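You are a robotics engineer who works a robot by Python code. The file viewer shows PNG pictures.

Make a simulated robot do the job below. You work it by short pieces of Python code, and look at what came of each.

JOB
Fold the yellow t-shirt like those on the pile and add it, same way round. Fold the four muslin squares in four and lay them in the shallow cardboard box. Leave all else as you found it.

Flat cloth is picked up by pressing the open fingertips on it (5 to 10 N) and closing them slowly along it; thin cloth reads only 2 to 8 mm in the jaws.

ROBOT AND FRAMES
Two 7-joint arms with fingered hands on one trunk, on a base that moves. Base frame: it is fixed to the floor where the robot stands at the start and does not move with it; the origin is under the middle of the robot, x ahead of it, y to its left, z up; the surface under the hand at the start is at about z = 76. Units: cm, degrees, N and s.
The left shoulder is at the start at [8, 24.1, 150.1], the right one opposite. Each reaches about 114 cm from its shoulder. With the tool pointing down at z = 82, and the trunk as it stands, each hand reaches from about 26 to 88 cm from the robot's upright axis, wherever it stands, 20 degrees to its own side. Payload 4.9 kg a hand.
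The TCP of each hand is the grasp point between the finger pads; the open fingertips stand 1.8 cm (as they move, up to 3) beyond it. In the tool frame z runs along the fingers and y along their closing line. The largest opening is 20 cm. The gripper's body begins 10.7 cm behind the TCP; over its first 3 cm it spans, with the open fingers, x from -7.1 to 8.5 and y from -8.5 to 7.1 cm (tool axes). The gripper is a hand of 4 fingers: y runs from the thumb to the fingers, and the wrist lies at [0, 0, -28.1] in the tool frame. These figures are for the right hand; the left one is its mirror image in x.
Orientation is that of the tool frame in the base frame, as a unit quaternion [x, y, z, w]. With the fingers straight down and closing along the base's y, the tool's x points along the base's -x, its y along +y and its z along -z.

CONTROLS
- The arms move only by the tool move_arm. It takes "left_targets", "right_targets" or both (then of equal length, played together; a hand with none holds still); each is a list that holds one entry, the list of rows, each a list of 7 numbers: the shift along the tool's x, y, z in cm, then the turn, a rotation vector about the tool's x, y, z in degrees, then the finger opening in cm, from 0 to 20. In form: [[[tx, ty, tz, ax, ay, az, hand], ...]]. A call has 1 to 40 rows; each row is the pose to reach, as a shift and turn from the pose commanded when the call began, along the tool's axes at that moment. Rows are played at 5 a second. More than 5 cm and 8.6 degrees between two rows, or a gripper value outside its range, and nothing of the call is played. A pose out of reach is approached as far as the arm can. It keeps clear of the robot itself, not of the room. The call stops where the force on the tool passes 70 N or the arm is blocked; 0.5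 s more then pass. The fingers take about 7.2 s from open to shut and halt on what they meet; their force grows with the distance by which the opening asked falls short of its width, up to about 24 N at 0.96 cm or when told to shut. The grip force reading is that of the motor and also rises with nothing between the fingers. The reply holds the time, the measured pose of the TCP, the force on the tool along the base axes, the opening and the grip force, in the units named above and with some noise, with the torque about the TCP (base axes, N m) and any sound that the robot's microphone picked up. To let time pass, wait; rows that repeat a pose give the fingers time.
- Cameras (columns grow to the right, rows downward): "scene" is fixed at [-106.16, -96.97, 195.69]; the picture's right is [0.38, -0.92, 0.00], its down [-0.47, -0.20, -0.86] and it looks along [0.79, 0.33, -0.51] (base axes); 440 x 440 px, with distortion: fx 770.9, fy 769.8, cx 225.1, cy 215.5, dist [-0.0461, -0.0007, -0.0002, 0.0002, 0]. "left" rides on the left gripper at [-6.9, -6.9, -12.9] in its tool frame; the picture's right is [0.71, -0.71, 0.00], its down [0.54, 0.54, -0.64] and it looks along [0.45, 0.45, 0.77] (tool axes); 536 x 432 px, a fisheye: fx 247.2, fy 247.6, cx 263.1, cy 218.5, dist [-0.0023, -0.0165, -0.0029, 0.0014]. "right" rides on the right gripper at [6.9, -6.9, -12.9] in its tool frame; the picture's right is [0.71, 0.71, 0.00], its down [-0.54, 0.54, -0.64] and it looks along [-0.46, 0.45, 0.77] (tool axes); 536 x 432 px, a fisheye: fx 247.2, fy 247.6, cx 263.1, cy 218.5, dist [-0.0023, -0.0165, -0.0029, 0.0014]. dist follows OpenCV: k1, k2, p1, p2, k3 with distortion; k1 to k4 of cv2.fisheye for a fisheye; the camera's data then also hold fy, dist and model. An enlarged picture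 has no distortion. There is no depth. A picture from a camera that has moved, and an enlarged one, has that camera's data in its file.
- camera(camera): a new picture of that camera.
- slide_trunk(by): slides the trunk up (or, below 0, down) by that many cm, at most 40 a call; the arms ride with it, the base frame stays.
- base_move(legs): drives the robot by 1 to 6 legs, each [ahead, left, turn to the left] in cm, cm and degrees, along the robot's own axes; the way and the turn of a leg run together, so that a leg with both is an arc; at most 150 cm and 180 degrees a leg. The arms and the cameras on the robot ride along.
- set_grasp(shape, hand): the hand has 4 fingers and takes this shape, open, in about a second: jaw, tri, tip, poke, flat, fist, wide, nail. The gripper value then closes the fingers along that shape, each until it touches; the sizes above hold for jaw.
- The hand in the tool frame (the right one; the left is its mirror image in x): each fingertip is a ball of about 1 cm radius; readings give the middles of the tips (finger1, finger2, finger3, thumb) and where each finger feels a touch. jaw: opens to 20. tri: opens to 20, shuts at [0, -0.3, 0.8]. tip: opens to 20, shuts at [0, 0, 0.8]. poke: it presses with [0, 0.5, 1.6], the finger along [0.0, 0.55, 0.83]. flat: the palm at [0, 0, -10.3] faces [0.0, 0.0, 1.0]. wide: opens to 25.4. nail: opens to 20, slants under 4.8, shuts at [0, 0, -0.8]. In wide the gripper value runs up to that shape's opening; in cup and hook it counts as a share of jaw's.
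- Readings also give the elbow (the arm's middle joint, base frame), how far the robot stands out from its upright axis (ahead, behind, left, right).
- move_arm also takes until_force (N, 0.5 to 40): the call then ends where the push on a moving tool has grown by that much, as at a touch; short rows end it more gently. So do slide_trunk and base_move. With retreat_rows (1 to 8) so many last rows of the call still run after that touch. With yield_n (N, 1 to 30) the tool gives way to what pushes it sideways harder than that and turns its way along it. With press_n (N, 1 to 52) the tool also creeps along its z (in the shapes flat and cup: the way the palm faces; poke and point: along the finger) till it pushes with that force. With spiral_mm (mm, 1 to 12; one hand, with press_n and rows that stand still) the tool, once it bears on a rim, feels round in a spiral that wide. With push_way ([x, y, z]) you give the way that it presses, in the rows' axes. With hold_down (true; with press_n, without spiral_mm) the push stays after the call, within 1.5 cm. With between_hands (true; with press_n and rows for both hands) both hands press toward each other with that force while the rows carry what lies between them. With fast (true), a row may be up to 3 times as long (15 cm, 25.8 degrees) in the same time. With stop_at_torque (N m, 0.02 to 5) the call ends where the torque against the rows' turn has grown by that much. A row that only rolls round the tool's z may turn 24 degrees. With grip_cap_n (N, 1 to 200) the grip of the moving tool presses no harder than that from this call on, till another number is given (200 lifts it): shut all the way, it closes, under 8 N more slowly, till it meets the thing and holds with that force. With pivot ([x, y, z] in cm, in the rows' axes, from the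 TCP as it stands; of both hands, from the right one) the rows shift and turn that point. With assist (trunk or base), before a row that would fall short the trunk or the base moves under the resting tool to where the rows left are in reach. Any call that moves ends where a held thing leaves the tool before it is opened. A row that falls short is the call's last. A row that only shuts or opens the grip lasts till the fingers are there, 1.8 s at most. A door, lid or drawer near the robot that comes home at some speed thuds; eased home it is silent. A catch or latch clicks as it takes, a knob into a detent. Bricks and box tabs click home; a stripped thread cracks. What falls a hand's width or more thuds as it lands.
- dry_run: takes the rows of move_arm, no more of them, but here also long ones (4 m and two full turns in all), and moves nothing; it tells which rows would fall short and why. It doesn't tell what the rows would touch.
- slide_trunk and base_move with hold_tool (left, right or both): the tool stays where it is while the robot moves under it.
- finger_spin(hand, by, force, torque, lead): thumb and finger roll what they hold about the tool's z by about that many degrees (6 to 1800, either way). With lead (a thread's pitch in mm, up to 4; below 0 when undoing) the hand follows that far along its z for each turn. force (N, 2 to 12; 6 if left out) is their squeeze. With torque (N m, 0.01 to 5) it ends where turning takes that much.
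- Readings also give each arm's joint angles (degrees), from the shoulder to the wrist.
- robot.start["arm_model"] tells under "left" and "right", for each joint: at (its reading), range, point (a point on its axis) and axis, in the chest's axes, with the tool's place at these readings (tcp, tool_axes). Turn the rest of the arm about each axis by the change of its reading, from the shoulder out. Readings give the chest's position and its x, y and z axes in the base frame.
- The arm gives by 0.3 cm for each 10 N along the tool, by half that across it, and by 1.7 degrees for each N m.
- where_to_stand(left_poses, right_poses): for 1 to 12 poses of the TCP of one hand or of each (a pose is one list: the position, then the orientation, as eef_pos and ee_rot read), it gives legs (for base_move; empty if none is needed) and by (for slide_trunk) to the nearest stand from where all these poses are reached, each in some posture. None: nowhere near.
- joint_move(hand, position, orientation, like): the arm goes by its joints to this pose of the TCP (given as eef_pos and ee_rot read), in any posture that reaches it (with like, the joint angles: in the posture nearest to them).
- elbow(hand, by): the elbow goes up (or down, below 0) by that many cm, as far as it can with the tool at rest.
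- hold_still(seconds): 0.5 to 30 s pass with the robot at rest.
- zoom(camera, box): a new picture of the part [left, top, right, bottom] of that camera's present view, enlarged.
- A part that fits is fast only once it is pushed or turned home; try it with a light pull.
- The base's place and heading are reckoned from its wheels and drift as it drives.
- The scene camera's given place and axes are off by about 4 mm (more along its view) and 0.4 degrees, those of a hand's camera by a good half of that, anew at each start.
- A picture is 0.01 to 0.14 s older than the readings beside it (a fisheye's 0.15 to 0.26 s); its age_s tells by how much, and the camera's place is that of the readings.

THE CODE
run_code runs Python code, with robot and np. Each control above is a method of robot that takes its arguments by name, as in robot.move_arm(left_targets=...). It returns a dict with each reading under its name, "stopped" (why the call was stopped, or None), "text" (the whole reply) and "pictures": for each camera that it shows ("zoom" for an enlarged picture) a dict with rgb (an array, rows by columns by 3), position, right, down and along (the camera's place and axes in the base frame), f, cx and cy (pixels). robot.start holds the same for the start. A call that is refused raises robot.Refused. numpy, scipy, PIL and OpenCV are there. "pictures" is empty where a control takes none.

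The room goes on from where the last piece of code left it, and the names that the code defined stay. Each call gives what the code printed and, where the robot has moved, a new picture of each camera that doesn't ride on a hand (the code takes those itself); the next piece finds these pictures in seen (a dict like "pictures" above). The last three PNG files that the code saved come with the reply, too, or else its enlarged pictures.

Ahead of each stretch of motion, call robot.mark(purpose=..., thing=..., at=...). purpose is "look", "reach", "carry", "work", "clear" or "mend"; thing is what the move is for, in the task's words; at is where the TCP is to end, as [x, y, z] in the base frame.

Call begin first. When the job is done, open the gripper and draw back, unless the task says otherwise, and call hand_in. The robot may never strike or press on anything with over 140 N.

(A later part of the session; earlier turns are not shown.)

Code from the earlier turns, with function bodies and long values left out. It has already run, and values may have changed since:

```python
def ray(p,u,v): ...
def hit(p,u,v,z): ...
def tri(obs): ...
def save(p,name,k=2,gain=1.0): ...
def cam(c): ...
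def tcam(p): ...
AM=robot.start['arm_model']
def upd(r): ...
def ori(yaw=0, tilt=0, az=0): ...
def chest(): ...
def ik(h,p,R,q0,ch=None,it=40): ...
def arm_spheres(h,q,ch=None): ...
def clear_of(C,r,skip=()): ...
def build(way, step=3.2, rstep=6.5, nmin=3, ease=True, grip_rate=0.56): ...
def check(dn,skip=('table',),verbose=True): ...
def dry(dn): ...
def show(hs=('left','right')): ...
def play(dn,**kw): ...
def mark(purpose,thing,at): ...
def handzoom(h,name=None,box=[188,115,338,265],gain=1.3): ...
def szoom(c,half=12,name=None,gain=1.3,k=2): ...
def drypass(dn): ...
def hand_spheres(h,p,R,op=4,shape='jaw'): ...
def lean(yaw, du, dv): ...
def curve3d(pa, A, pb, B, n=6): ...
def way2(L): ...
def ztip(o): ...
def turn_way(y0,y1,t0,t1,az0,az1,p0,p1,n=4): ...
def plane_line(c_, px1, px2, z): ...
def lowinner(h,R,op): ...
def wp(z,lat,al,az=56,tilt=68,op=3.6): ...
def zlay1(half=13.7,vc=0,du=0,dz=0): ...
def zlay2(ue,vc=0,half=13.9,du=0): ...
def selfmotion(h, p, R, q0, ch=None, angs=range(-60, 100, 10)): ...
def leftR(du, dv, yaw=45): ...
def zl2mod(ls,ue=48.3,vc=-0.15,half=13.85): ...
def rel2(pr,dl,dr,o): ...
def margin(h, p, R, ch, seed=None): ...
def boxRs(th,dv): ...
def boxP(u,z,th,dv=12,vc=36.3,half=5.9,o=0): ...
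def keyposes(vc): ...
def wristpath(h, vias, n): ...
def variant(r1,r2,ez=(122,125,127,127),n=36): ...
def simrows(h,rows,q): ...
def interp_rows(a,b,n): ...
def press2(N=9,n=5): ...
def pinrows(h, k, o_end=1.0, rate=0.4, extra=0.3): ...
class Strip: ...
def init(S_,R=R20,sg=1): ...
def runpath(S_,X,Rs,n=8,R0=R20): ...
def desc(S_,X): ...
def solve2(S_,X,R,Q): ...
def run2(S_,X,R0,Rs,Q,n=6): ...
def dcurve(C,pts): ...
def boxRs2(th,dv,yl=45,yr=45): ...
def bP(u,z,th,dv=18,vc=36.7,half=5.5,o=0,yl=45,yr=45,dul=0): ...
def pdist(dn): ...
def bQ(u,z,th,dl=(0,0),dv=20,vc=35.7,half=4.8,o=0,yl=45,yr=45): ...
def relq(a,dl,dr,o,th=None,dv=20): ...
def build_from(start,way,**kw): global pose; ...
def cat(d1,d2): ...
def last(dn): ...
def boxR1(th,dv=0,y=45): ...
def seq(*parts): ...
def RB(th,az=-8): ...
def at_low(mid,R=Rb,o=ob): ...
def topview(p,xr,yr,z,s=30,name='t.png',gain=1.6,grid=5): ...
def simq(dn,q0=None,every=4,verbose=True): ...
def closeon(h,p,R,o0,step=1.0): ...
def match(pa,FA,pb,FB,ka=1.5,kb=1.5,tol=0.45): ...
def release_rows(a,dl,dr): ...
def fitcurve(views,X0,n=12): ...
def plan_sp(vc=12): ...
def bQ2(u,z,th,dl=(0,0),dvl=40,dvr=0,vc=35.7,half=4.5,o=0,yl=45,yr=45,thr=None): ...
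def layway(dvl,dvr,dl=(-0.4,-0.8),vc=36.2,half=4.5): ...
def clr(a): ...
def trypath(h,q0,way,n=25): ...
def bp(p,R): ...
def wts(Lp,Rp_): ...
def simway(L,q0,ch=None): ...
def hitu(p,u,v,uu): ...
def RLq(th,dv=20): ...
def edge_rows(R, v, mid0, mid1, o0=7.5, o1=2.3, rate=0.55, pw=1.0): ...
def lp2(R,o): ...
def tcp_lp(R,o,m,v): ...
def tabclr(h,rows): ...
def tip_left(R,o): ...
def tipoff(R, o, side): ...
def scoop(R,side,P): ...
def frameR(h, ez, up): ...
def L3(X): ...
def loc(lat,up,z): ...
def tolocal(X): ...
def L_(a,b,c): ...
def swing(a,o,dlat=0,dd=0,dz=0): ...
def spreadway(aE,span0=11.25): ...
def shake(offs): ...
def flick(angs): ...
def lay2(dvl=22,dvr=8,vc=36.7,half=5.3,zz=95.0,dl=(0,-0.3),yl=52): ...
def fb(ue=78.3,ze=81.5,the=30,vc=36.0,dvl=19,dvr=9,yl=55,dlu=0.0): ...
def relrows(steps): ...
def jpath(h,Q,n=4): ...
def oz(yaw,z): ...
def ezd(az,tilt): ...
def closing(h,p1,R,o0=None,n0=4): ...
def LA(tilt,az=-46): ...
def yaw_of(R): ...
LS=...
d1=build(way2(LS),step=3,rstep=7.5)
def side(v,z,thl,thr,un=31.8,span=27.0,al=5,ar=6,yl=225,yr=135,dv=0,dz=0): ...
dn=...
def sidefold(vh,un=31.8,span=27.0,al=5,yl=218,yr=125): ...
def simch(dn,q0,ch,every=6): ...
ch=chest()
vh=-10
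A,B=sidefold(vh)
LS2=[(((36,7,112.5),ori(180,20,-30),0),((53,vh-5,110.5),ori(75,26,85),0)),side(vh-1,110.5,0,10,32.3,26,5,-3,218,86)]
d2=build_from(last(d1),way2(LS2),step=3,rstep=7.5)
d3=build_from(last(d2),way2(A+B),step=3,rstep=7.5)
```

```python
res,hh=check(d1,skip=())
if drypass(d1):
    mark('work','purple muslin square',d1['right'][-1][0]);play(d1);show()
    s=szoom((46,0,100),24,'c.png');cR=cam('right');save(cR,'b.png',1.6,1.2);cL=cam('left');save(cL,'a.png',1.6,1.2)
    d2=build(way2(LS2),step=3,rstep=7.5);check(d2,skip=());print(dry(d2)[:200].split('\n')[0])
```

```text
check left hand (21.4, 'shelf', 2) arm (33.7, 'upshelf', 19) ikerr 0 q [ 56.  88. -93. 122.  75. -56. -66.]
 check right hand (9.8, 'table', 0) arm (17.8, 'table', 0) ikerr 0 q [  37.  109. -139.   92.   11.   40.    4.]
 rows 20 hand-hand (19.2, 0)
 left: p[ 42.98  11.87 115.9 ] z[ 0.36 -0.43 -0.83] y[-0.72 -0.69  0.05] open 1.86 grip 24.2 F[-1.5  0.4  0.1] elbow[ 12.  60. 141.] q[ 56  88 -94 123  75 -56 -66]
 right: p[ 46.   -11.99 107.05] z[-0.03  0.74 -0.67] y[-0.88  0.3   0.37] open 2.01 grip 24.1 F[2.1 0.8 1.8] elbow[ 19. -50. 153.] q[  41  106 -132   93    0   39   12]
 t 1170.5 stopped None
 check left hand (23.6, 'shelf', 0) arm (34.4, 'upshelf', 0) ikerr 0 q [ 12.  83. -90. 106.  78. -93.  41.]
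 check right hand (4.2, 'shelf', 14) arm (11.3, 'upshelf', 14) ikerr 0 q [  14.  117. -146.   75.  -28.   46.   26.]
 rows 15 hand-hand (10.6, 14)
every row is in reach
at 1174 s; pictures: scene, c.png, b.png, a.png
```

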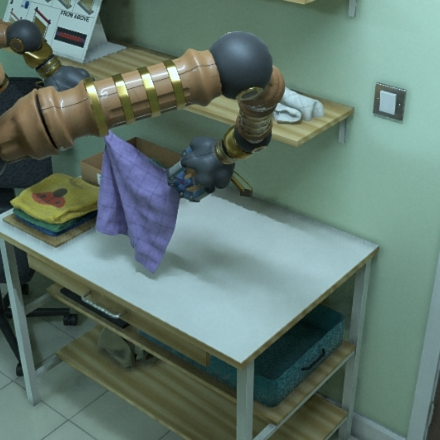

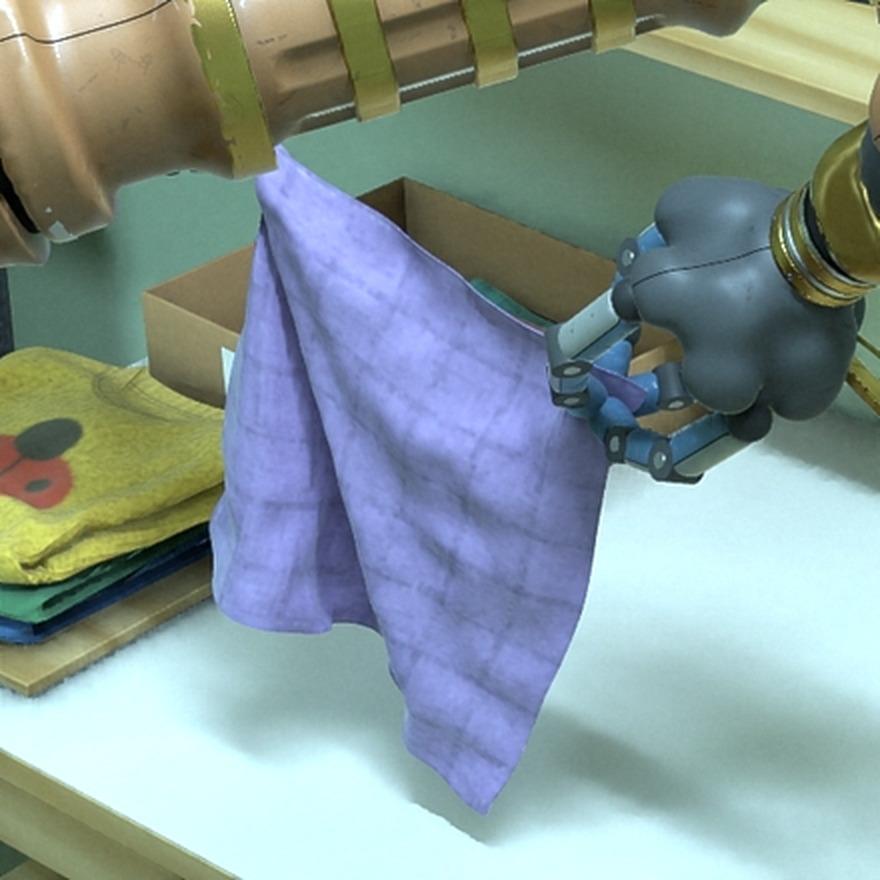

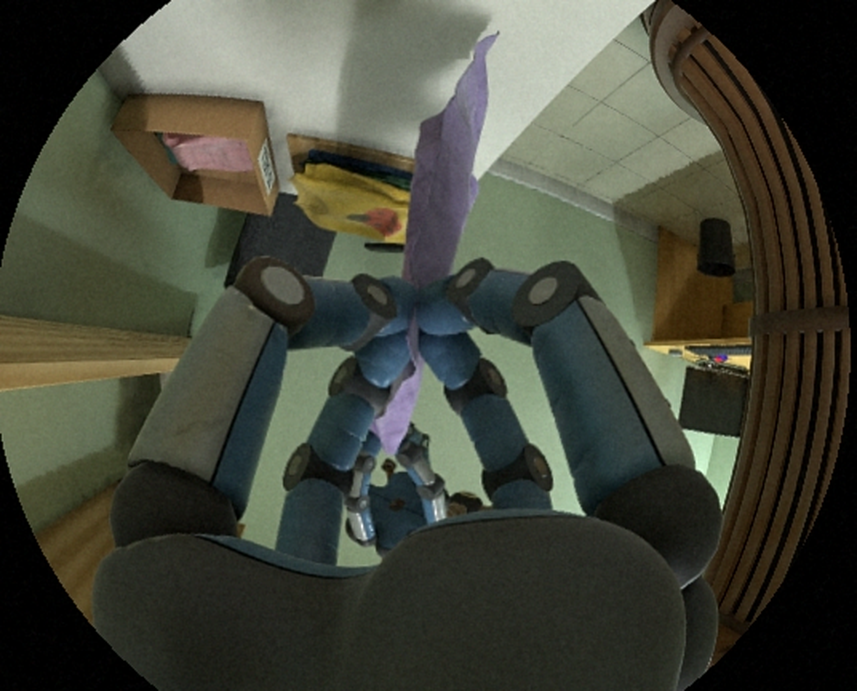

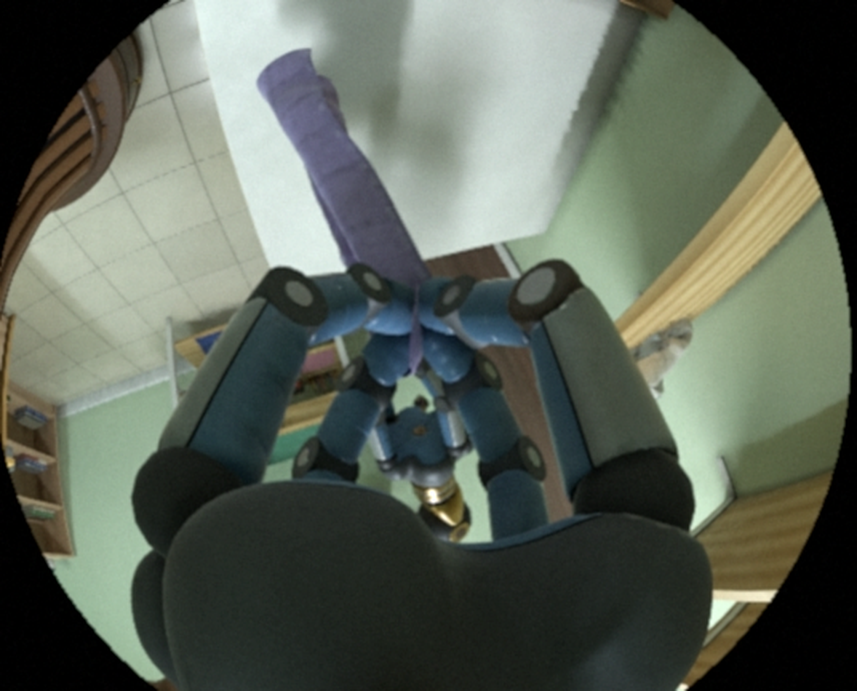

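```python
mark('work','purple muslin square',d2['right'][-1][0]);play(d2);show()
r=upd(robot.slide_trunk(by=-12,hold_tool='both'));show();print(chest()[0])
s=szoom((46,-10,95),24,'c.png');cR=cam('right');save(cR,'b.png',1.6,1.2);cL=cam('left');save(cL,'a.png',1.6,1.2)
```

```text
left: p[ 32.43 -11.06 110.72] z[ 0.08 -0.01 -1.  ] y[ 0.61 -0.79  0.06] open 1.86 grip 24.7 F[-1.   0.3  0.1] elbow[ 28.  31. 138.] q[ 13  83 -90 107  78 -92  42]
 right: p[ 58.37 -11.18 110.39] z[ 0.05  0.17 -0.98] y[-1.    0.08 -0.04] open 2.01 grip 24.3 F[ 0.1 -3.   0.5] elbow[ 25. -37. 155.] q[  24  109 -124   76  -54   55   41]
 t 1178.5 stopped None
 left: p[ 32.41 -11.02 110.75] z[ 0.08 -0.01 -1.  ] y[ 0.61 -0.79  0.06] open 1.86 grip 24.2 F[ 0.5 -0.4  0.4] elbow[ 28.  30. 132.] q[ 12  91 -80 106  88 -99  42]
 right: p[ 58.33 -11.17 110.51] z[ 0.05  0.17 -0.98] y[-1.    0.08 -0.04] open 2.01 grip 24.1 F[-0.1  1.2  0.9] elbow[ 22. -38. 149.] q[  26  116 -119   76  -49   64   40]
 t 1181.2 stopped None
[-23.35962805   0.60817551 130.95      ]
at 1181 s; pictures: scene, c.png, b.png, a.png
```

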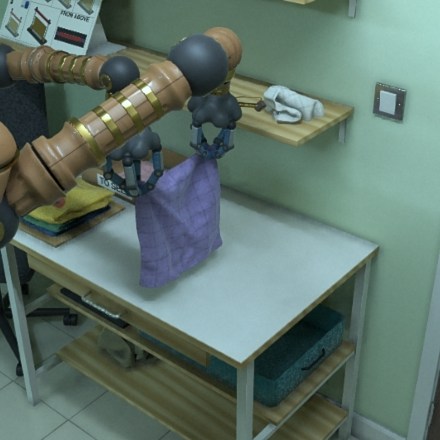

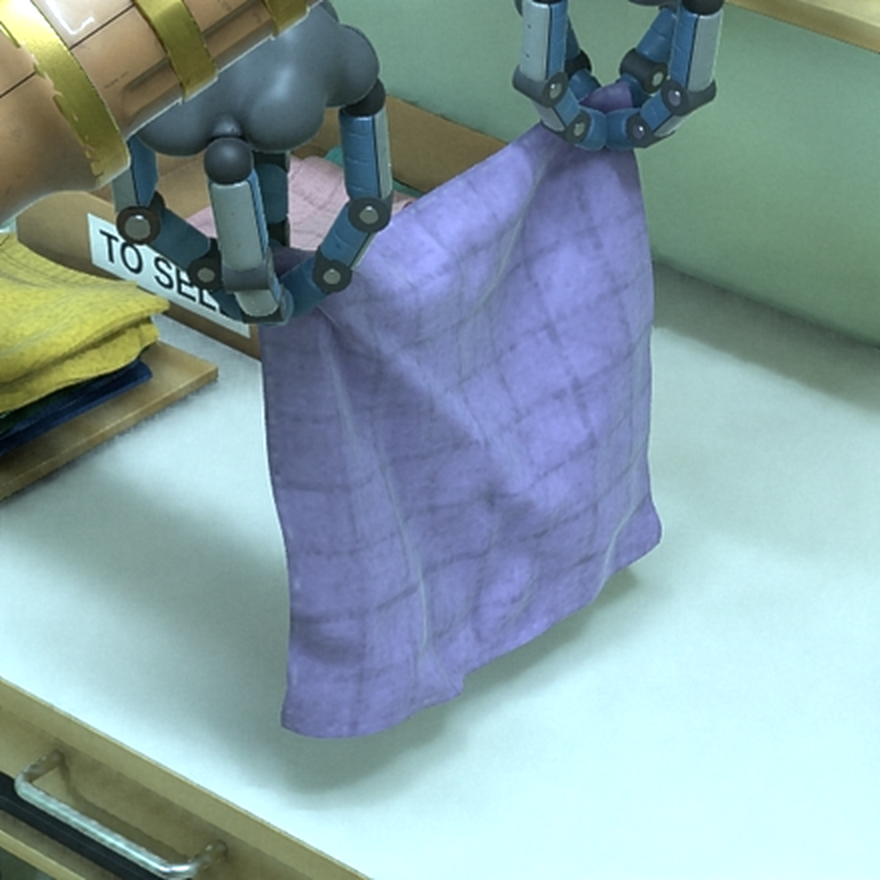

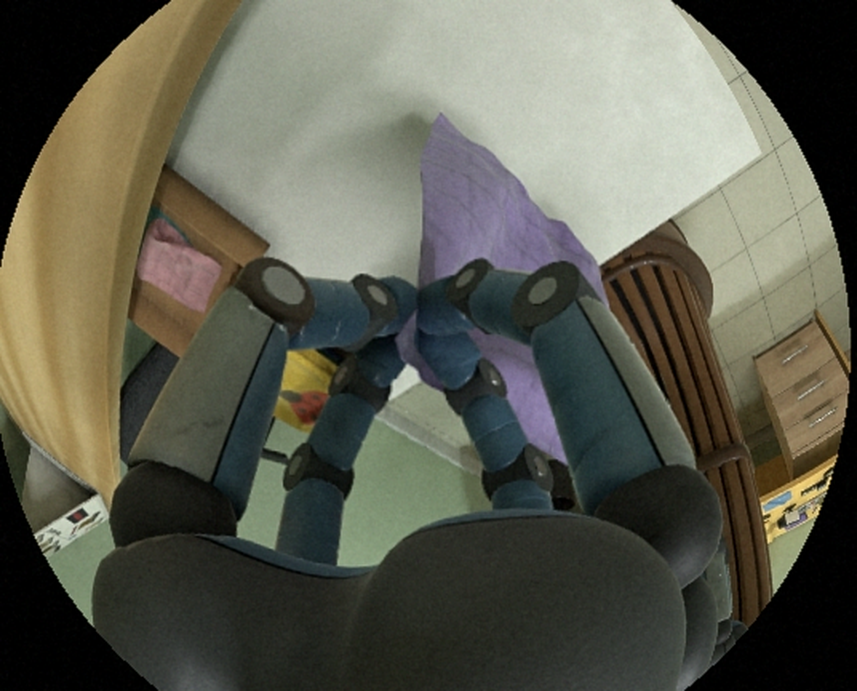

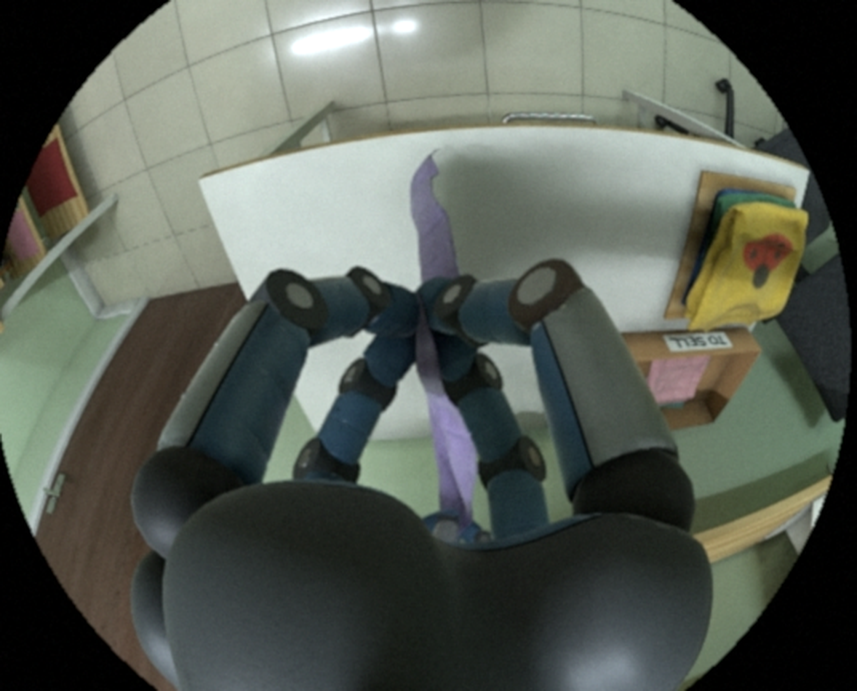

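```python
cLt=tcam(cL);cRt=tcam(cR)
print('near',tri([(s,283/2,722/2),(cLt,435/1.6,150/1.6)]))
print('far',tri([(s,661/2,538/2),(cRt,440/1.6,113/1.6)]))
print('near hem');curve3d(s,np.array([(262,330),(270,440),(287,560),(290,680)])/2,cLt,np.array([(421,278),(418,240),(411,205),(414,178),(435,150)])/1.6,5)
for (u,v) in [(300,150),(430,130),(600,126)]: print('edge',hit(cLt,u/1.6,v/1.6,76).round(1))
zl2=handzoom('left','a.png',box=[210,60,330,180],gain=1.3)
```

```text
near (array([33.02, -9.6 , 83.29]), [0.07, 0.07])
far (array([ 62.14, -11.95,  81.4 ]), [0.27, 0.27])
near hem
[131. 165.] 0 (array([ 31.72, -11.02, 108.51]), [0.28, 0.28])
[134. 209.] 48 (array([ 31.87, -11.19, 103.61]), [0.01, 0.01])
[140. 252.] 88 (array([ 31.85, -11.56,  98.53]), [0.02, 0.02])
[144. 296.] 114 (array([ 32.25, -11.37,  92.86]), [0.02, 0.02])
[145. 340.] 137 (array([ 32.98, -10.34,  86.4 ]), [0.02, 0.02])
edge [ 32.4 -25.7  76. ]
edge [32.6 -9.9 76. ]
edge [32.6 11.  76. ]
at 1181 s; pictures: a.png
```

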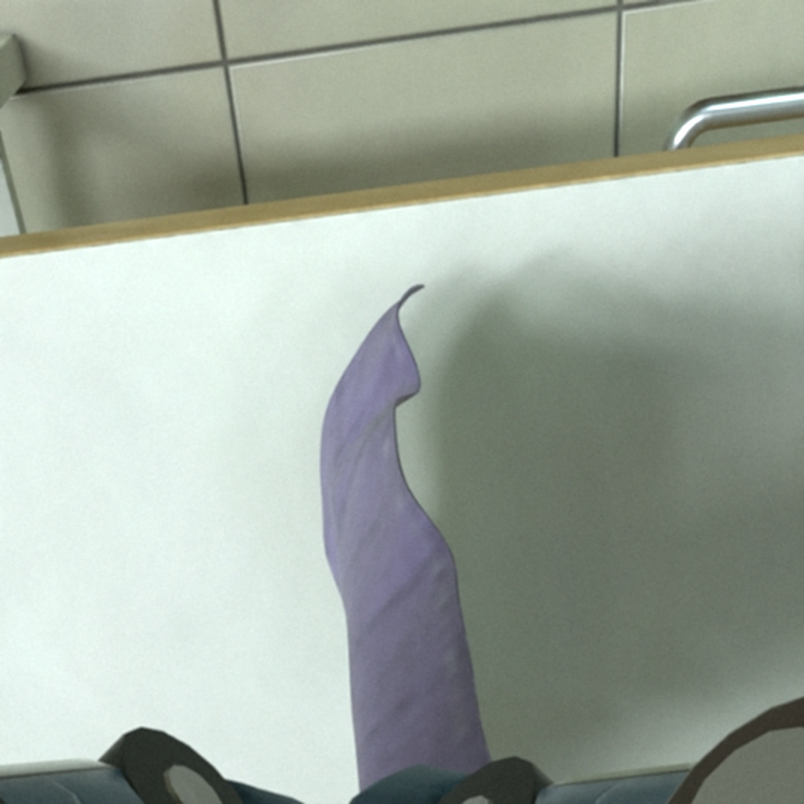

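```python
def side(v,z,thl,thr,un=31.0,span=27.2,al=0,ar=0,yl=222,yr=90,dvl=0,dzl=-1.3):
    return ((np.array([un,v+dvl,z+dzl]),lean(yl,al,thl),0),(np.array([un+span,v,z]),lean(yr,-ar,thr),0))
dn=build(way2([side(-11,107.5,0,10,ar=-2,yr=90)]),step=1.5,rstep=5);res,hh=check(dn,skip=())
if drypass(dn):
    mark('work','purple muslin square',dn['right'][-1][0]);play(dn);show()
    s=szoom((46,-10,92),24,'c.png');cR=cam('right');save(cR,'b.png',1.6,1.2);cL=cam('left');save(cL,'a.png',1.6,1.2)
```

```text
check left hand (28.9, 'table', 5) arm (36.4, 'shelf', 5) ikerr 0 q [ 11.  87. -83. 104.  89. -98.  45.]
 check right hand (4.2, 'shelf', 0) arm (11.4, 'upshelf', 0) ikerr 0 q [  25.  113. -119.   75.  -50.   63.   35.]
 rows 6 hand-hand (10.3, 1)
 left: p[ 30.96 -11.06 106.14] z[ 0.  0. -1.] y[ 0.67 -0.74  0.  ] open 1.86 grip 24.3 F[-0.1  0.7  1.2] elbow[ 28.  30. 129.] q[ 12  87 -83 106  88 -98  46]
 right: p[ 58.21 -11.01 107.49] z[ 0.04  0.17 -0.98] y[-1.    0.01 -0.04] open 2.01 grip 24.6 F[ 1.2 -1.1  1.1] elbow[ 24. -39. 145.] q[  27  110 -113   76  -57   66   39]
 t 1183.0 stopped None
at 1184 s; pictures: scene, c.png, b.png, a.png
```

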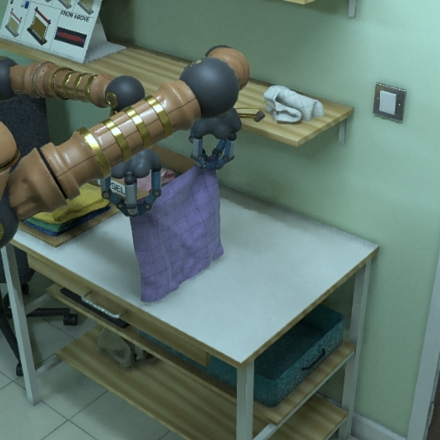

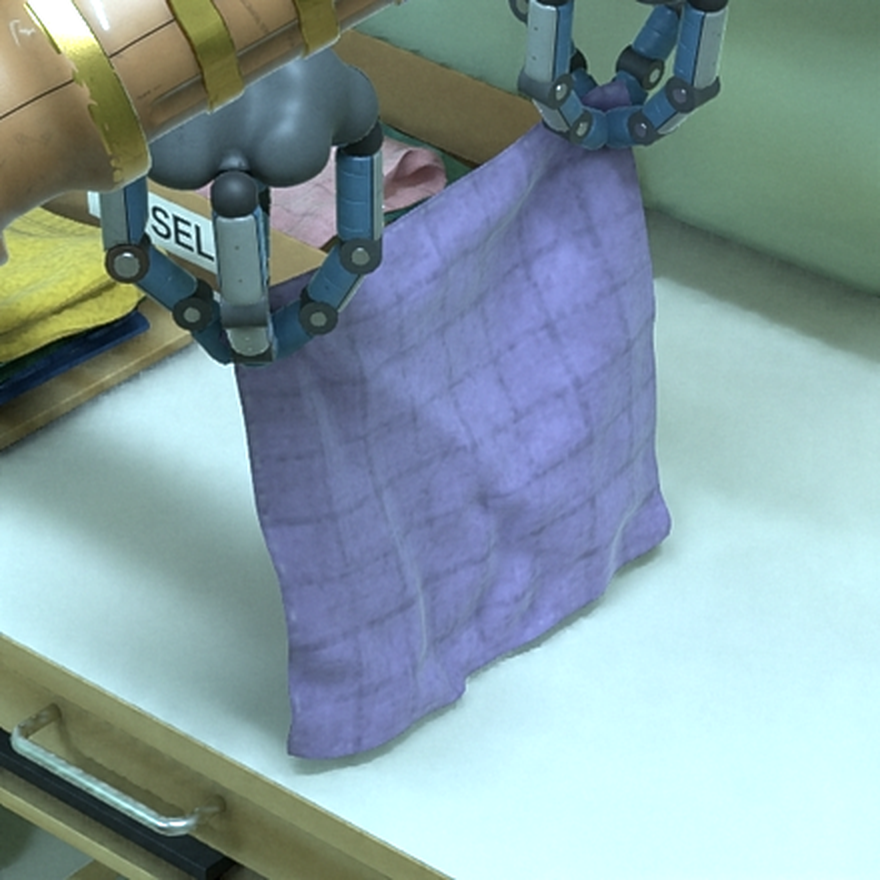

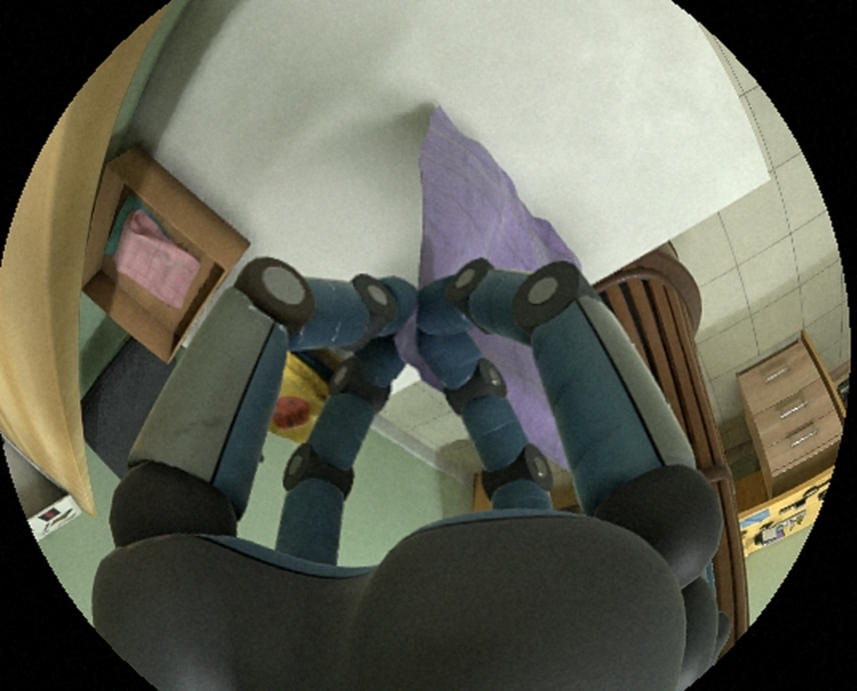

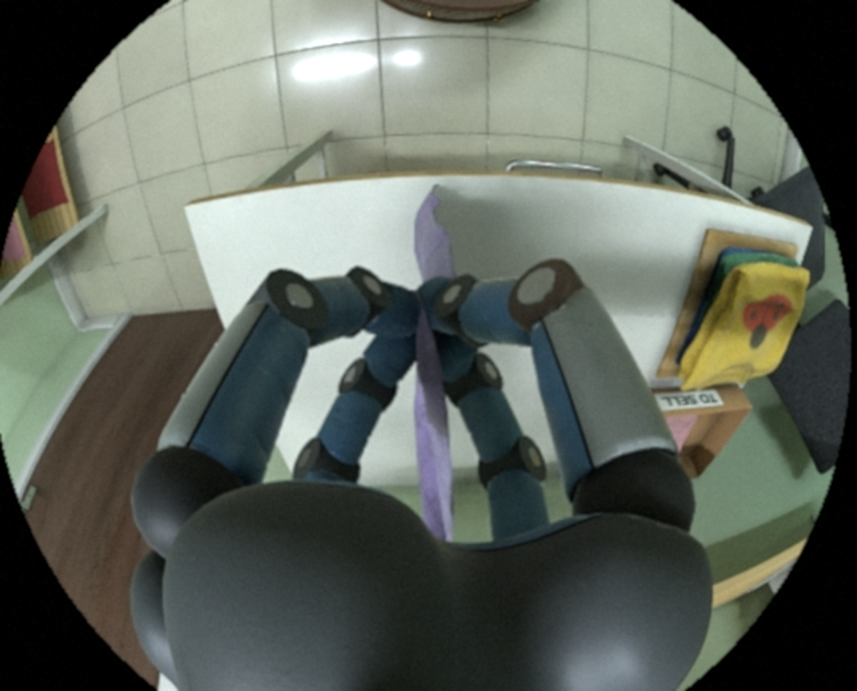

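```python
cLt=tcam(cL);cRt=tcam(cR)
print('near',tri([(s,289/2,753/2),(cLt,438/1.6,185/1.6)]))
print('far',tri([(s,670/2,535/2),(cRt,438/1.6,106/1.6)]))
print('near hem');curve3d(s,np.array([(237,368),(255,480),(285,590),(290,700)])/2,cLt,np.array([(421,278),(417,250),(415,220),(424,200),(438,185)])/1.6,5)
o,d=ray(s,289/2,753/2);print([(o+d*(z-o[2])/d[2]).round(1) for z in (77,78,79)])
```

```text
near (array([33.31, -9.32, 77.79]), [0.02, 0.02])
far (array([ 62.71, -11.95,  77.93]), [0.32, 0.32])
near hem
[118. 184.] 0 (array([ 29.75, -11.04, 104.45]), [0.2, 0.2])
[125. 226.] 49 (array([ 30.3 , -11.23,  99.5 ]), [0.01, 0.01])
[135. 267.] 83 (array([ 31.04, -11.42,  94.21]), [0.01, 0.01])
[143. 308.] 106 (array([ 32.11, -11.11,  88.35]), [0.01, 0.01])
[145. 350.] 133 (array([ 32.85, -10.18,  82.02]), [0.01, 0.01])
[array([34.1, -8.6, 77. ]), array([33.1, -9.5, 78. ]), array([ 32.2, -10.5,  79. ])]
at 1184 s; pictures: none, as the robot has not moved
```

```python
k=dict(un=30.7,span=27.1,dzl=1.2)
A=[side(-10.6,106.3,0,10,ar=-3,yr=88,**k),side(-7.6,103,0,12,ar=-3,yr=88,**k),side(-0.3,97.5,2,18,ar=-2,yr=95,**k),side(7.5,91,6,26,ar=0,yr=115,**k)]
d0=build(way2([side(-11,107.5,0,10,ar=-3,yr=88,**k)]),step=1.2,rstep=5)
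dn=cat(d0,build_from(last(d0),way2(A),step=1.8,rstep=5));res,hh=check(dn,skip=())
if drypass(dn) and res['right'][0][0]>1.5 and res['right'][1][0]>2:
    mark('work','purple muslin square',dn['right'][-1][0]);play(dn);show()
    s=szoom((44,-3,82),22,'c.png');cR=cam('right');save(cR,'b.png',1.6,1.2);cL=cam('left');save(cL,'a.png',1.6,1.2)
```

```text
check left hand (14.9, 'table', 20) arm (31.4, 'chair', 20) ikerr 0 q [ 32.  80. -98. 117.  77. -94.  37.]
 check right hand (3.2, 'shelf', 10) arm (7.6, 'shelf', 20) ikerr 0 q [  16.   89. -109.   64.  -61.   54.   13.]
 rows 21 hand-hand (10.3, 4)
 left: p[30.76  7.59 92.2 ] z[-0.    0.1  -0.99] y[ 0.67 -0.74 -0.08] open 1.86 grip 24.1 F[-0.2  0.   0. ] elbow[ 23.  46. 122.] q[ 33  79 -97 118  77 -95  37]
 right: p[57.67  7.57 90.97] z[ 0.    0.44 -0.9 ] y[-0.91 -0.38 -0.19] open 2.01 grip 23.9 F[1.3 0.6 1.3] elbow[ 28. -32. 129.] q[  16   89 -109   66  -62   53   14]
 t 1189.0 stopped None
at 1189 s; pictures: scene, c.png, b.png, a.png
```

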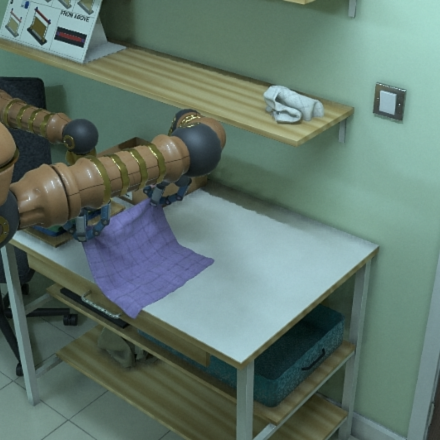

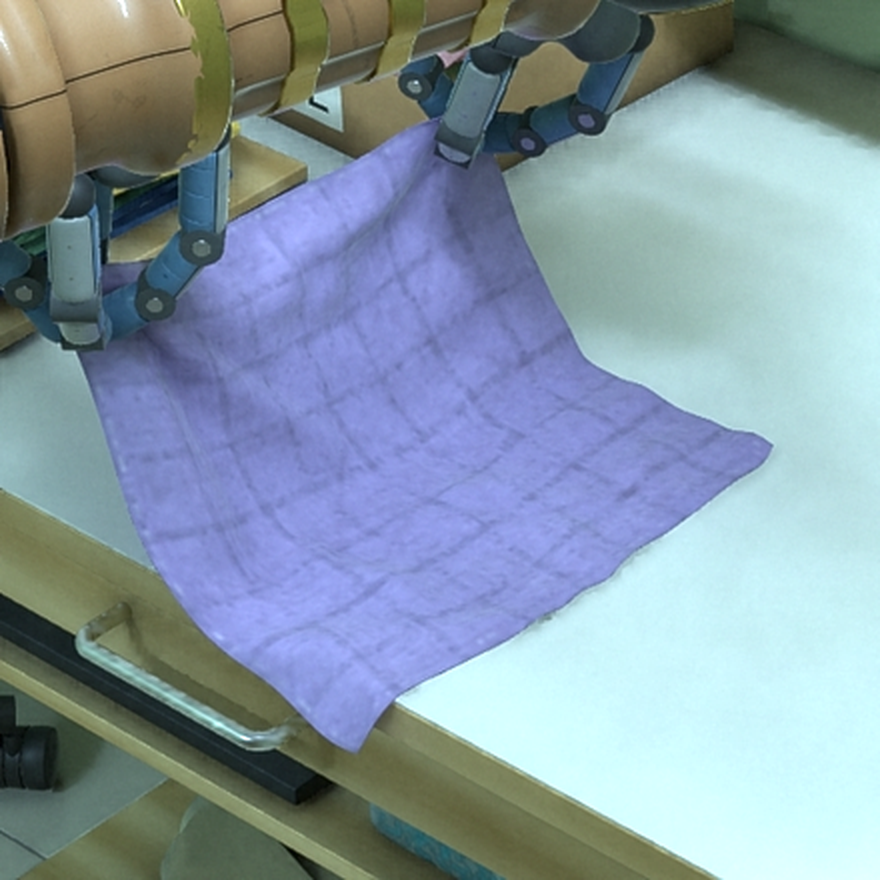

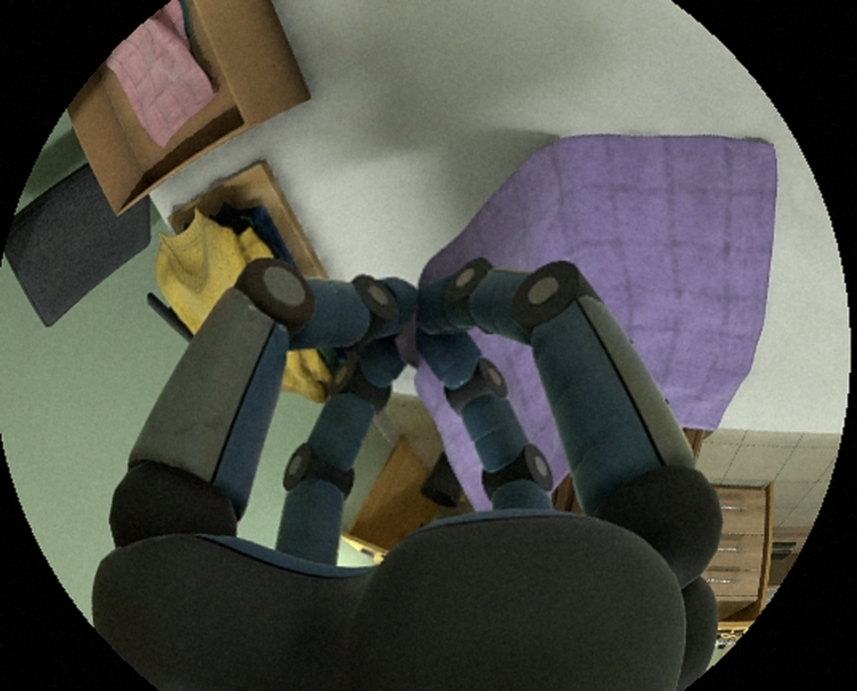

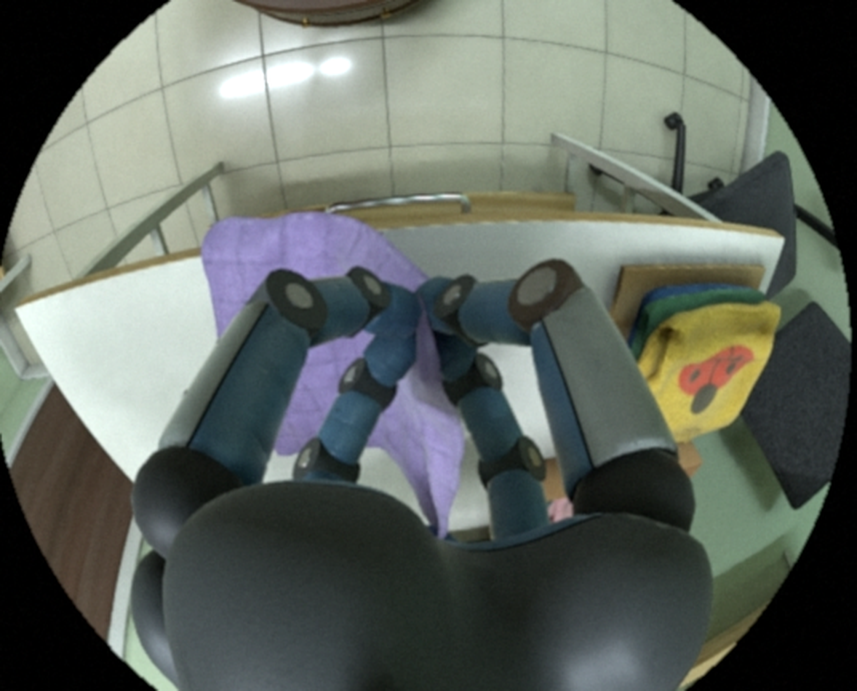

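```python
cLt=tcam(cL);cRt=tcam(cR)
zl2=handzoom('left','a.png',box=[110,90,260,240],gain=1.3)
print('near',tri([(s,358/2,750/2),(cLt,222/1.6,218/1.6)]))
print('far',tri([(s,773/2,445/2),(cRt,774/1.6,143/1.6)]),hit(cRt,774/1.6,143/1.6,76.4))
print('hem at edge',hit(s,395/2,695/2,76.3),hit(cLt,201/1.6,255/1.6,76.3))
print('near hem');curve3d(s,np.array([(358,750),(290,700),(210,638),(160,572)])/2,cLt,np.array([(222,218),(265,218),(300,211),(340,217),(375,228),(400,255)])/1.6,6)
topview(cRt,(26,66),(-18,12),76.3,s=20,name='b.png',gain=1.2);topview(s,(26,66),(-18,12),76.3,s=20,name='c.png',gain=1.2)
```

```text
near (array([31.14, -8.43, 72.73]), [0.44, 0.44])
far (array([ 60.49, -10.86,  76.4 ]), [0.05, 0.05]) [ 60.45462143 -10.83385843  76.4       ]
hem at edge [ 32.72768184 -10.14971387  76.3       ] [32.43405629 -9.45238787 76.3       ]
near hem
[179. 375.] 0 (array([31.14, -8.43, 72.73]), [0.44, 0.44])
[157. 359.] 0 (array([30.09, -7.18, 75.  ]), [0.05, 0.05])
[136. 343.] 33 (array([30.85, -3.52, 74.78]), [0.01, 0.01])
[115. 327.] 130 (array([36.42,  5.83, 69.07]), [0.01, 0.01])
[ 96. 307.] 78 (array([30.64,  1.62, 76.83]), [0.01, 0.01])
[ 80. 286.] 92 (array([30.27,  3.22, 78.94]), [0.04, 0.04])
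at 1189 s; pictures: a.png, b.png, c.png
```

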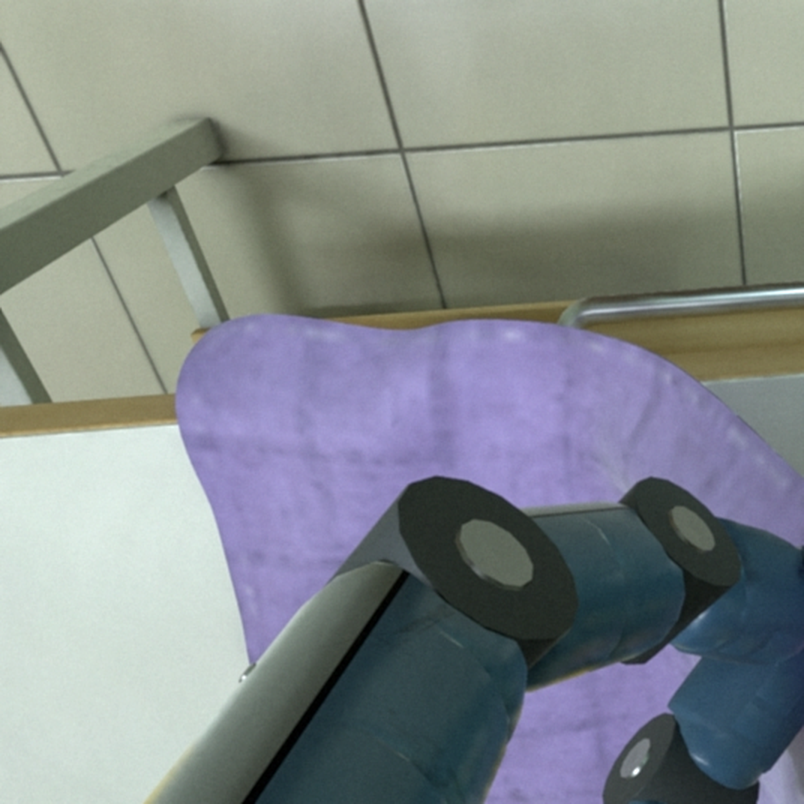

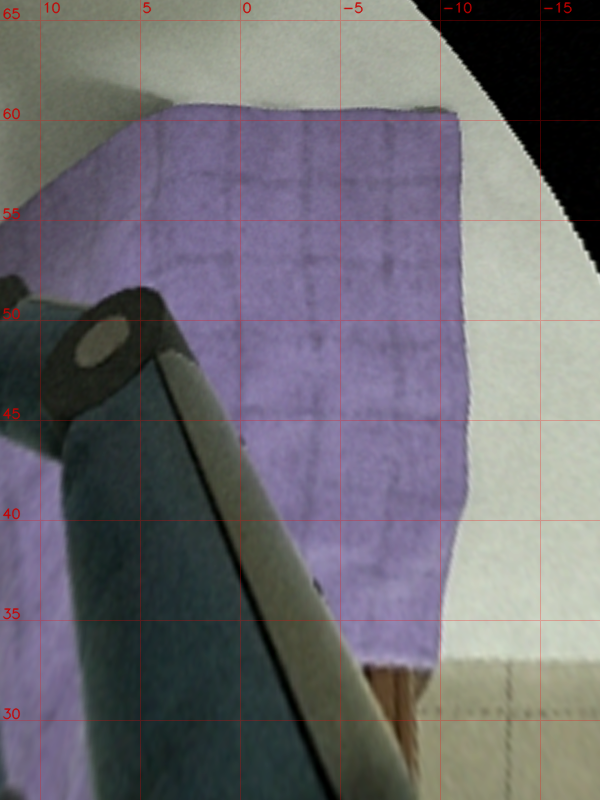

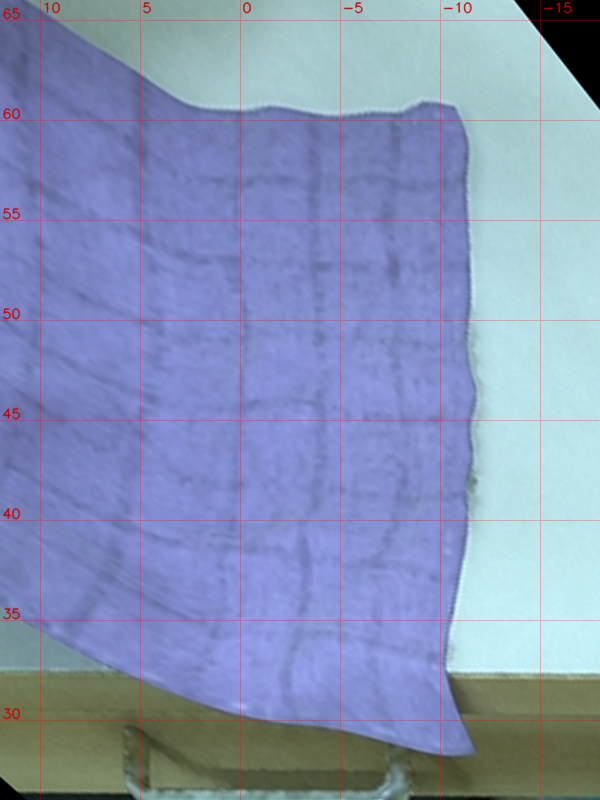

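```python
B=[side(5.0,89,8,28,un=30.9,span=27.2,ar=1,yr=122,dzl=0.6,dvl=0.5),side(-0.3,84.8,12,32,un=31.0,span=27.3,ar=3,yr=128,dzl=0,dvl=1.2),side(-4.0,81.3,16,35,un=31.1,span=27.4,ar=4,yr=130,dzl=-0.4,dvl=1.6),side(-6.3,79.8,18,36,un=31.1,span=27.4,ar=4,yr=130,dzl=-0.6,dvl=1.7)]
dn=build(way2(B),step=1.6,rstep=5);res,hh=check(dn,skip=())
if drypass(dn) and res['right'][0][0]>1.0 and res['right'][1][0]>2:
    mark('work','purple muslin square',dn['right'][-1][0]);play(dn);show()
    s=szoom((44,-3,79),20,'c.png');cR=cam('right');save(cR,'b.png',1.6,1.2);cL=cam('left');save(cL,'a.png',1.6,1.2)
```

```text
check left hand (1.7, 'table', 13) arm (26.0, 'table', 13) ikerr 0 q [   7.   72. -104.   92.   71.  -95.   41.]
 check right hand (2.1, 'table', 13) arm (6.4, 'shelf', 4) ikerr 0 q [  25.   73. -102.   51.  -57.   61.  -28.]
 rows 14 hand-hand (11.3, 13)
 left: p[31.1  -4.59 79.2 ] z[ 0.01  0.31 -0.95] y[ 0.67 -0.71 -0.23] open 1.86 grip 23.6 F[0.7 0.8 1.1] elbow[ 26.  27. 117.] q[   8   73 -105   94   71  -95   42]
 right: p[58.52 -6.17 79.83] z[-0.08  0.59 -0.81] y[-0.78 -0.54 -0.32] open 1.98 grip 24.1 F[ 0.8 -0.6  1. ] elbow[ 24. -38. 117.] q[  25   73 -102   52  -58   61  -27]
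 t 1193.3 stopped None
at 1194 s; pictures: scene, c.png, b.png, a.png
```

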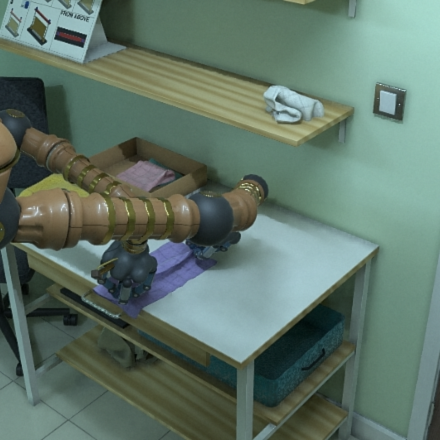

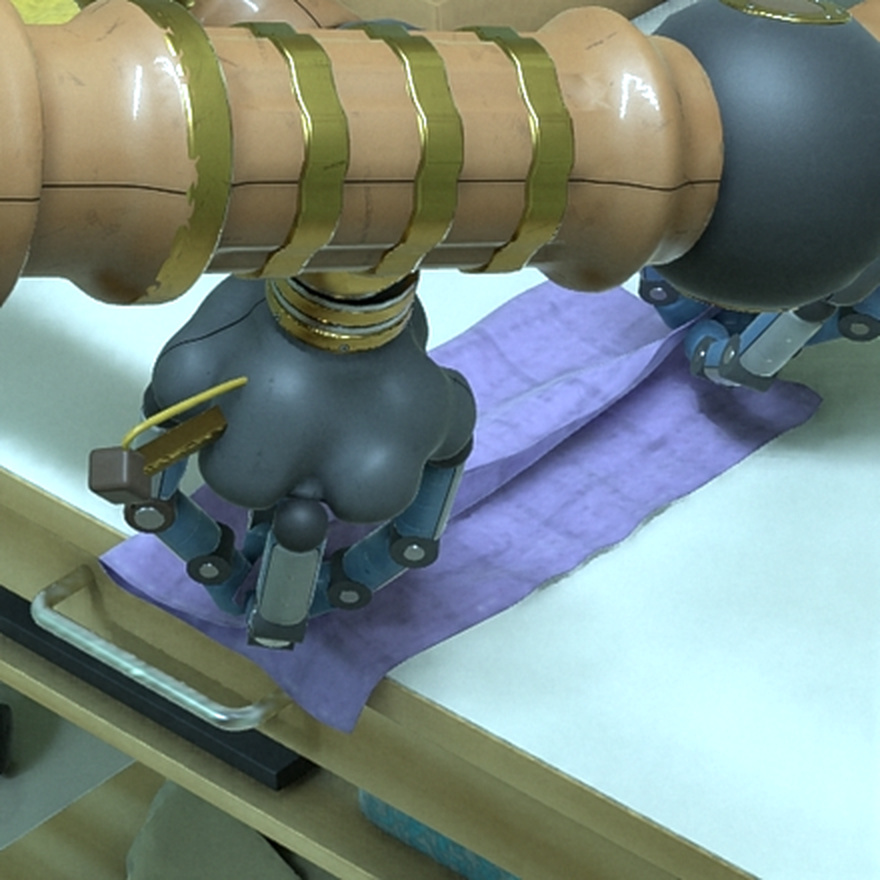

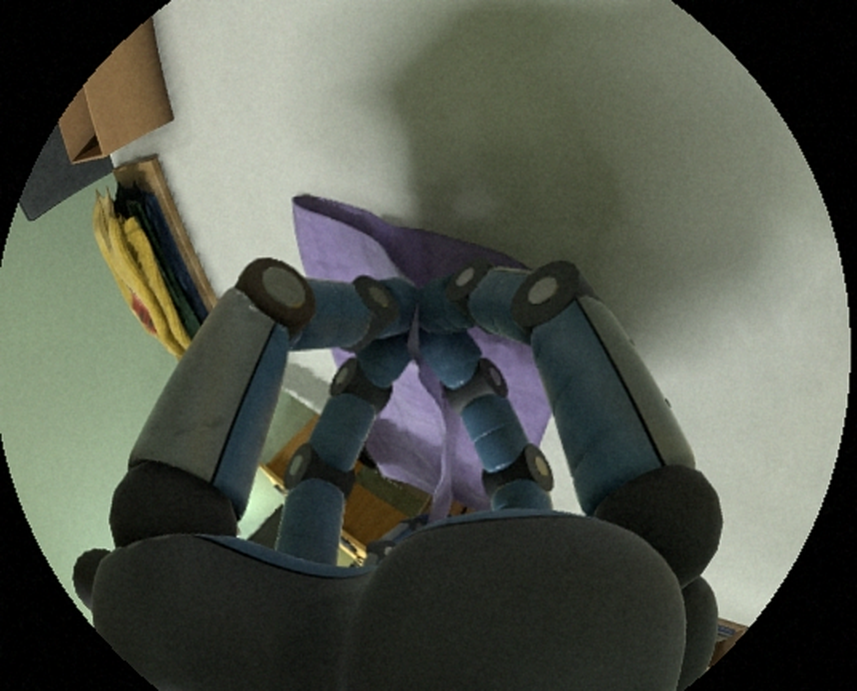

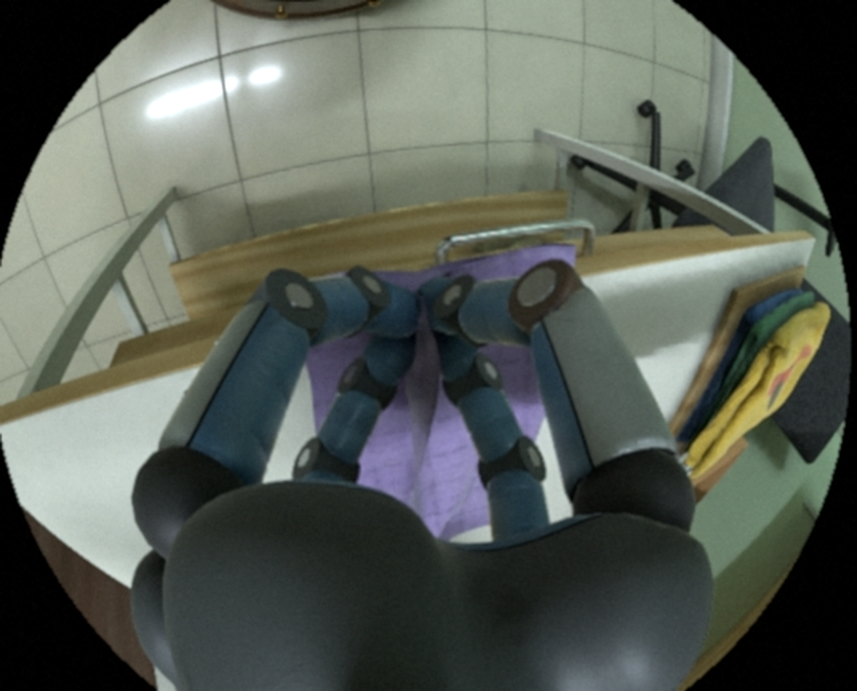

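```python
cLt=tcam(cL);cRt=tcam(cR)
print('near crease',tri([(s,100/2,558/2),(cLt,577/1.6,245/1.6)]))
print('far crease',tri([(s,548/2,282/2),(cRt,293/1.6,199/1.6)]),hit(cRt,293/1.6,199/1.6,76.7))
print('near corner',hit(s,352/2,731/2,73.0),'hem at edge',hit(s,388/2,677/2,76.3),hit(cLt,306/1.6,350/1.6,76.3),'far corner',hit(s,822/2,398/2,76.4))
topview(cRt,(26,66),(-16,14),76.6,s=20,name='b.png',gain=1.3);topview(cLt,(26,66),(-16,14),76.6,s=20,name='a.png',gain=1.2)
```

```text
near crease (array([29.92,  4.78, 76.9 ]), [0.05, 0.05])
far crease (array([61.  ,  6.18, 75.53]), [0.12, 0.12]) [61.66617678  4.58970874 76.7       ]
near corner [31.54503176 -8.93586804 73.        ] hem at edge [ 32.32766696 -10.60660419  76.3       ] [32.91319166 -9.64392376 76.3       ] far corner [ 60.48000472 -11.83823143  76.4       ]
at 1194 s; pictures: b.png, a.png
```

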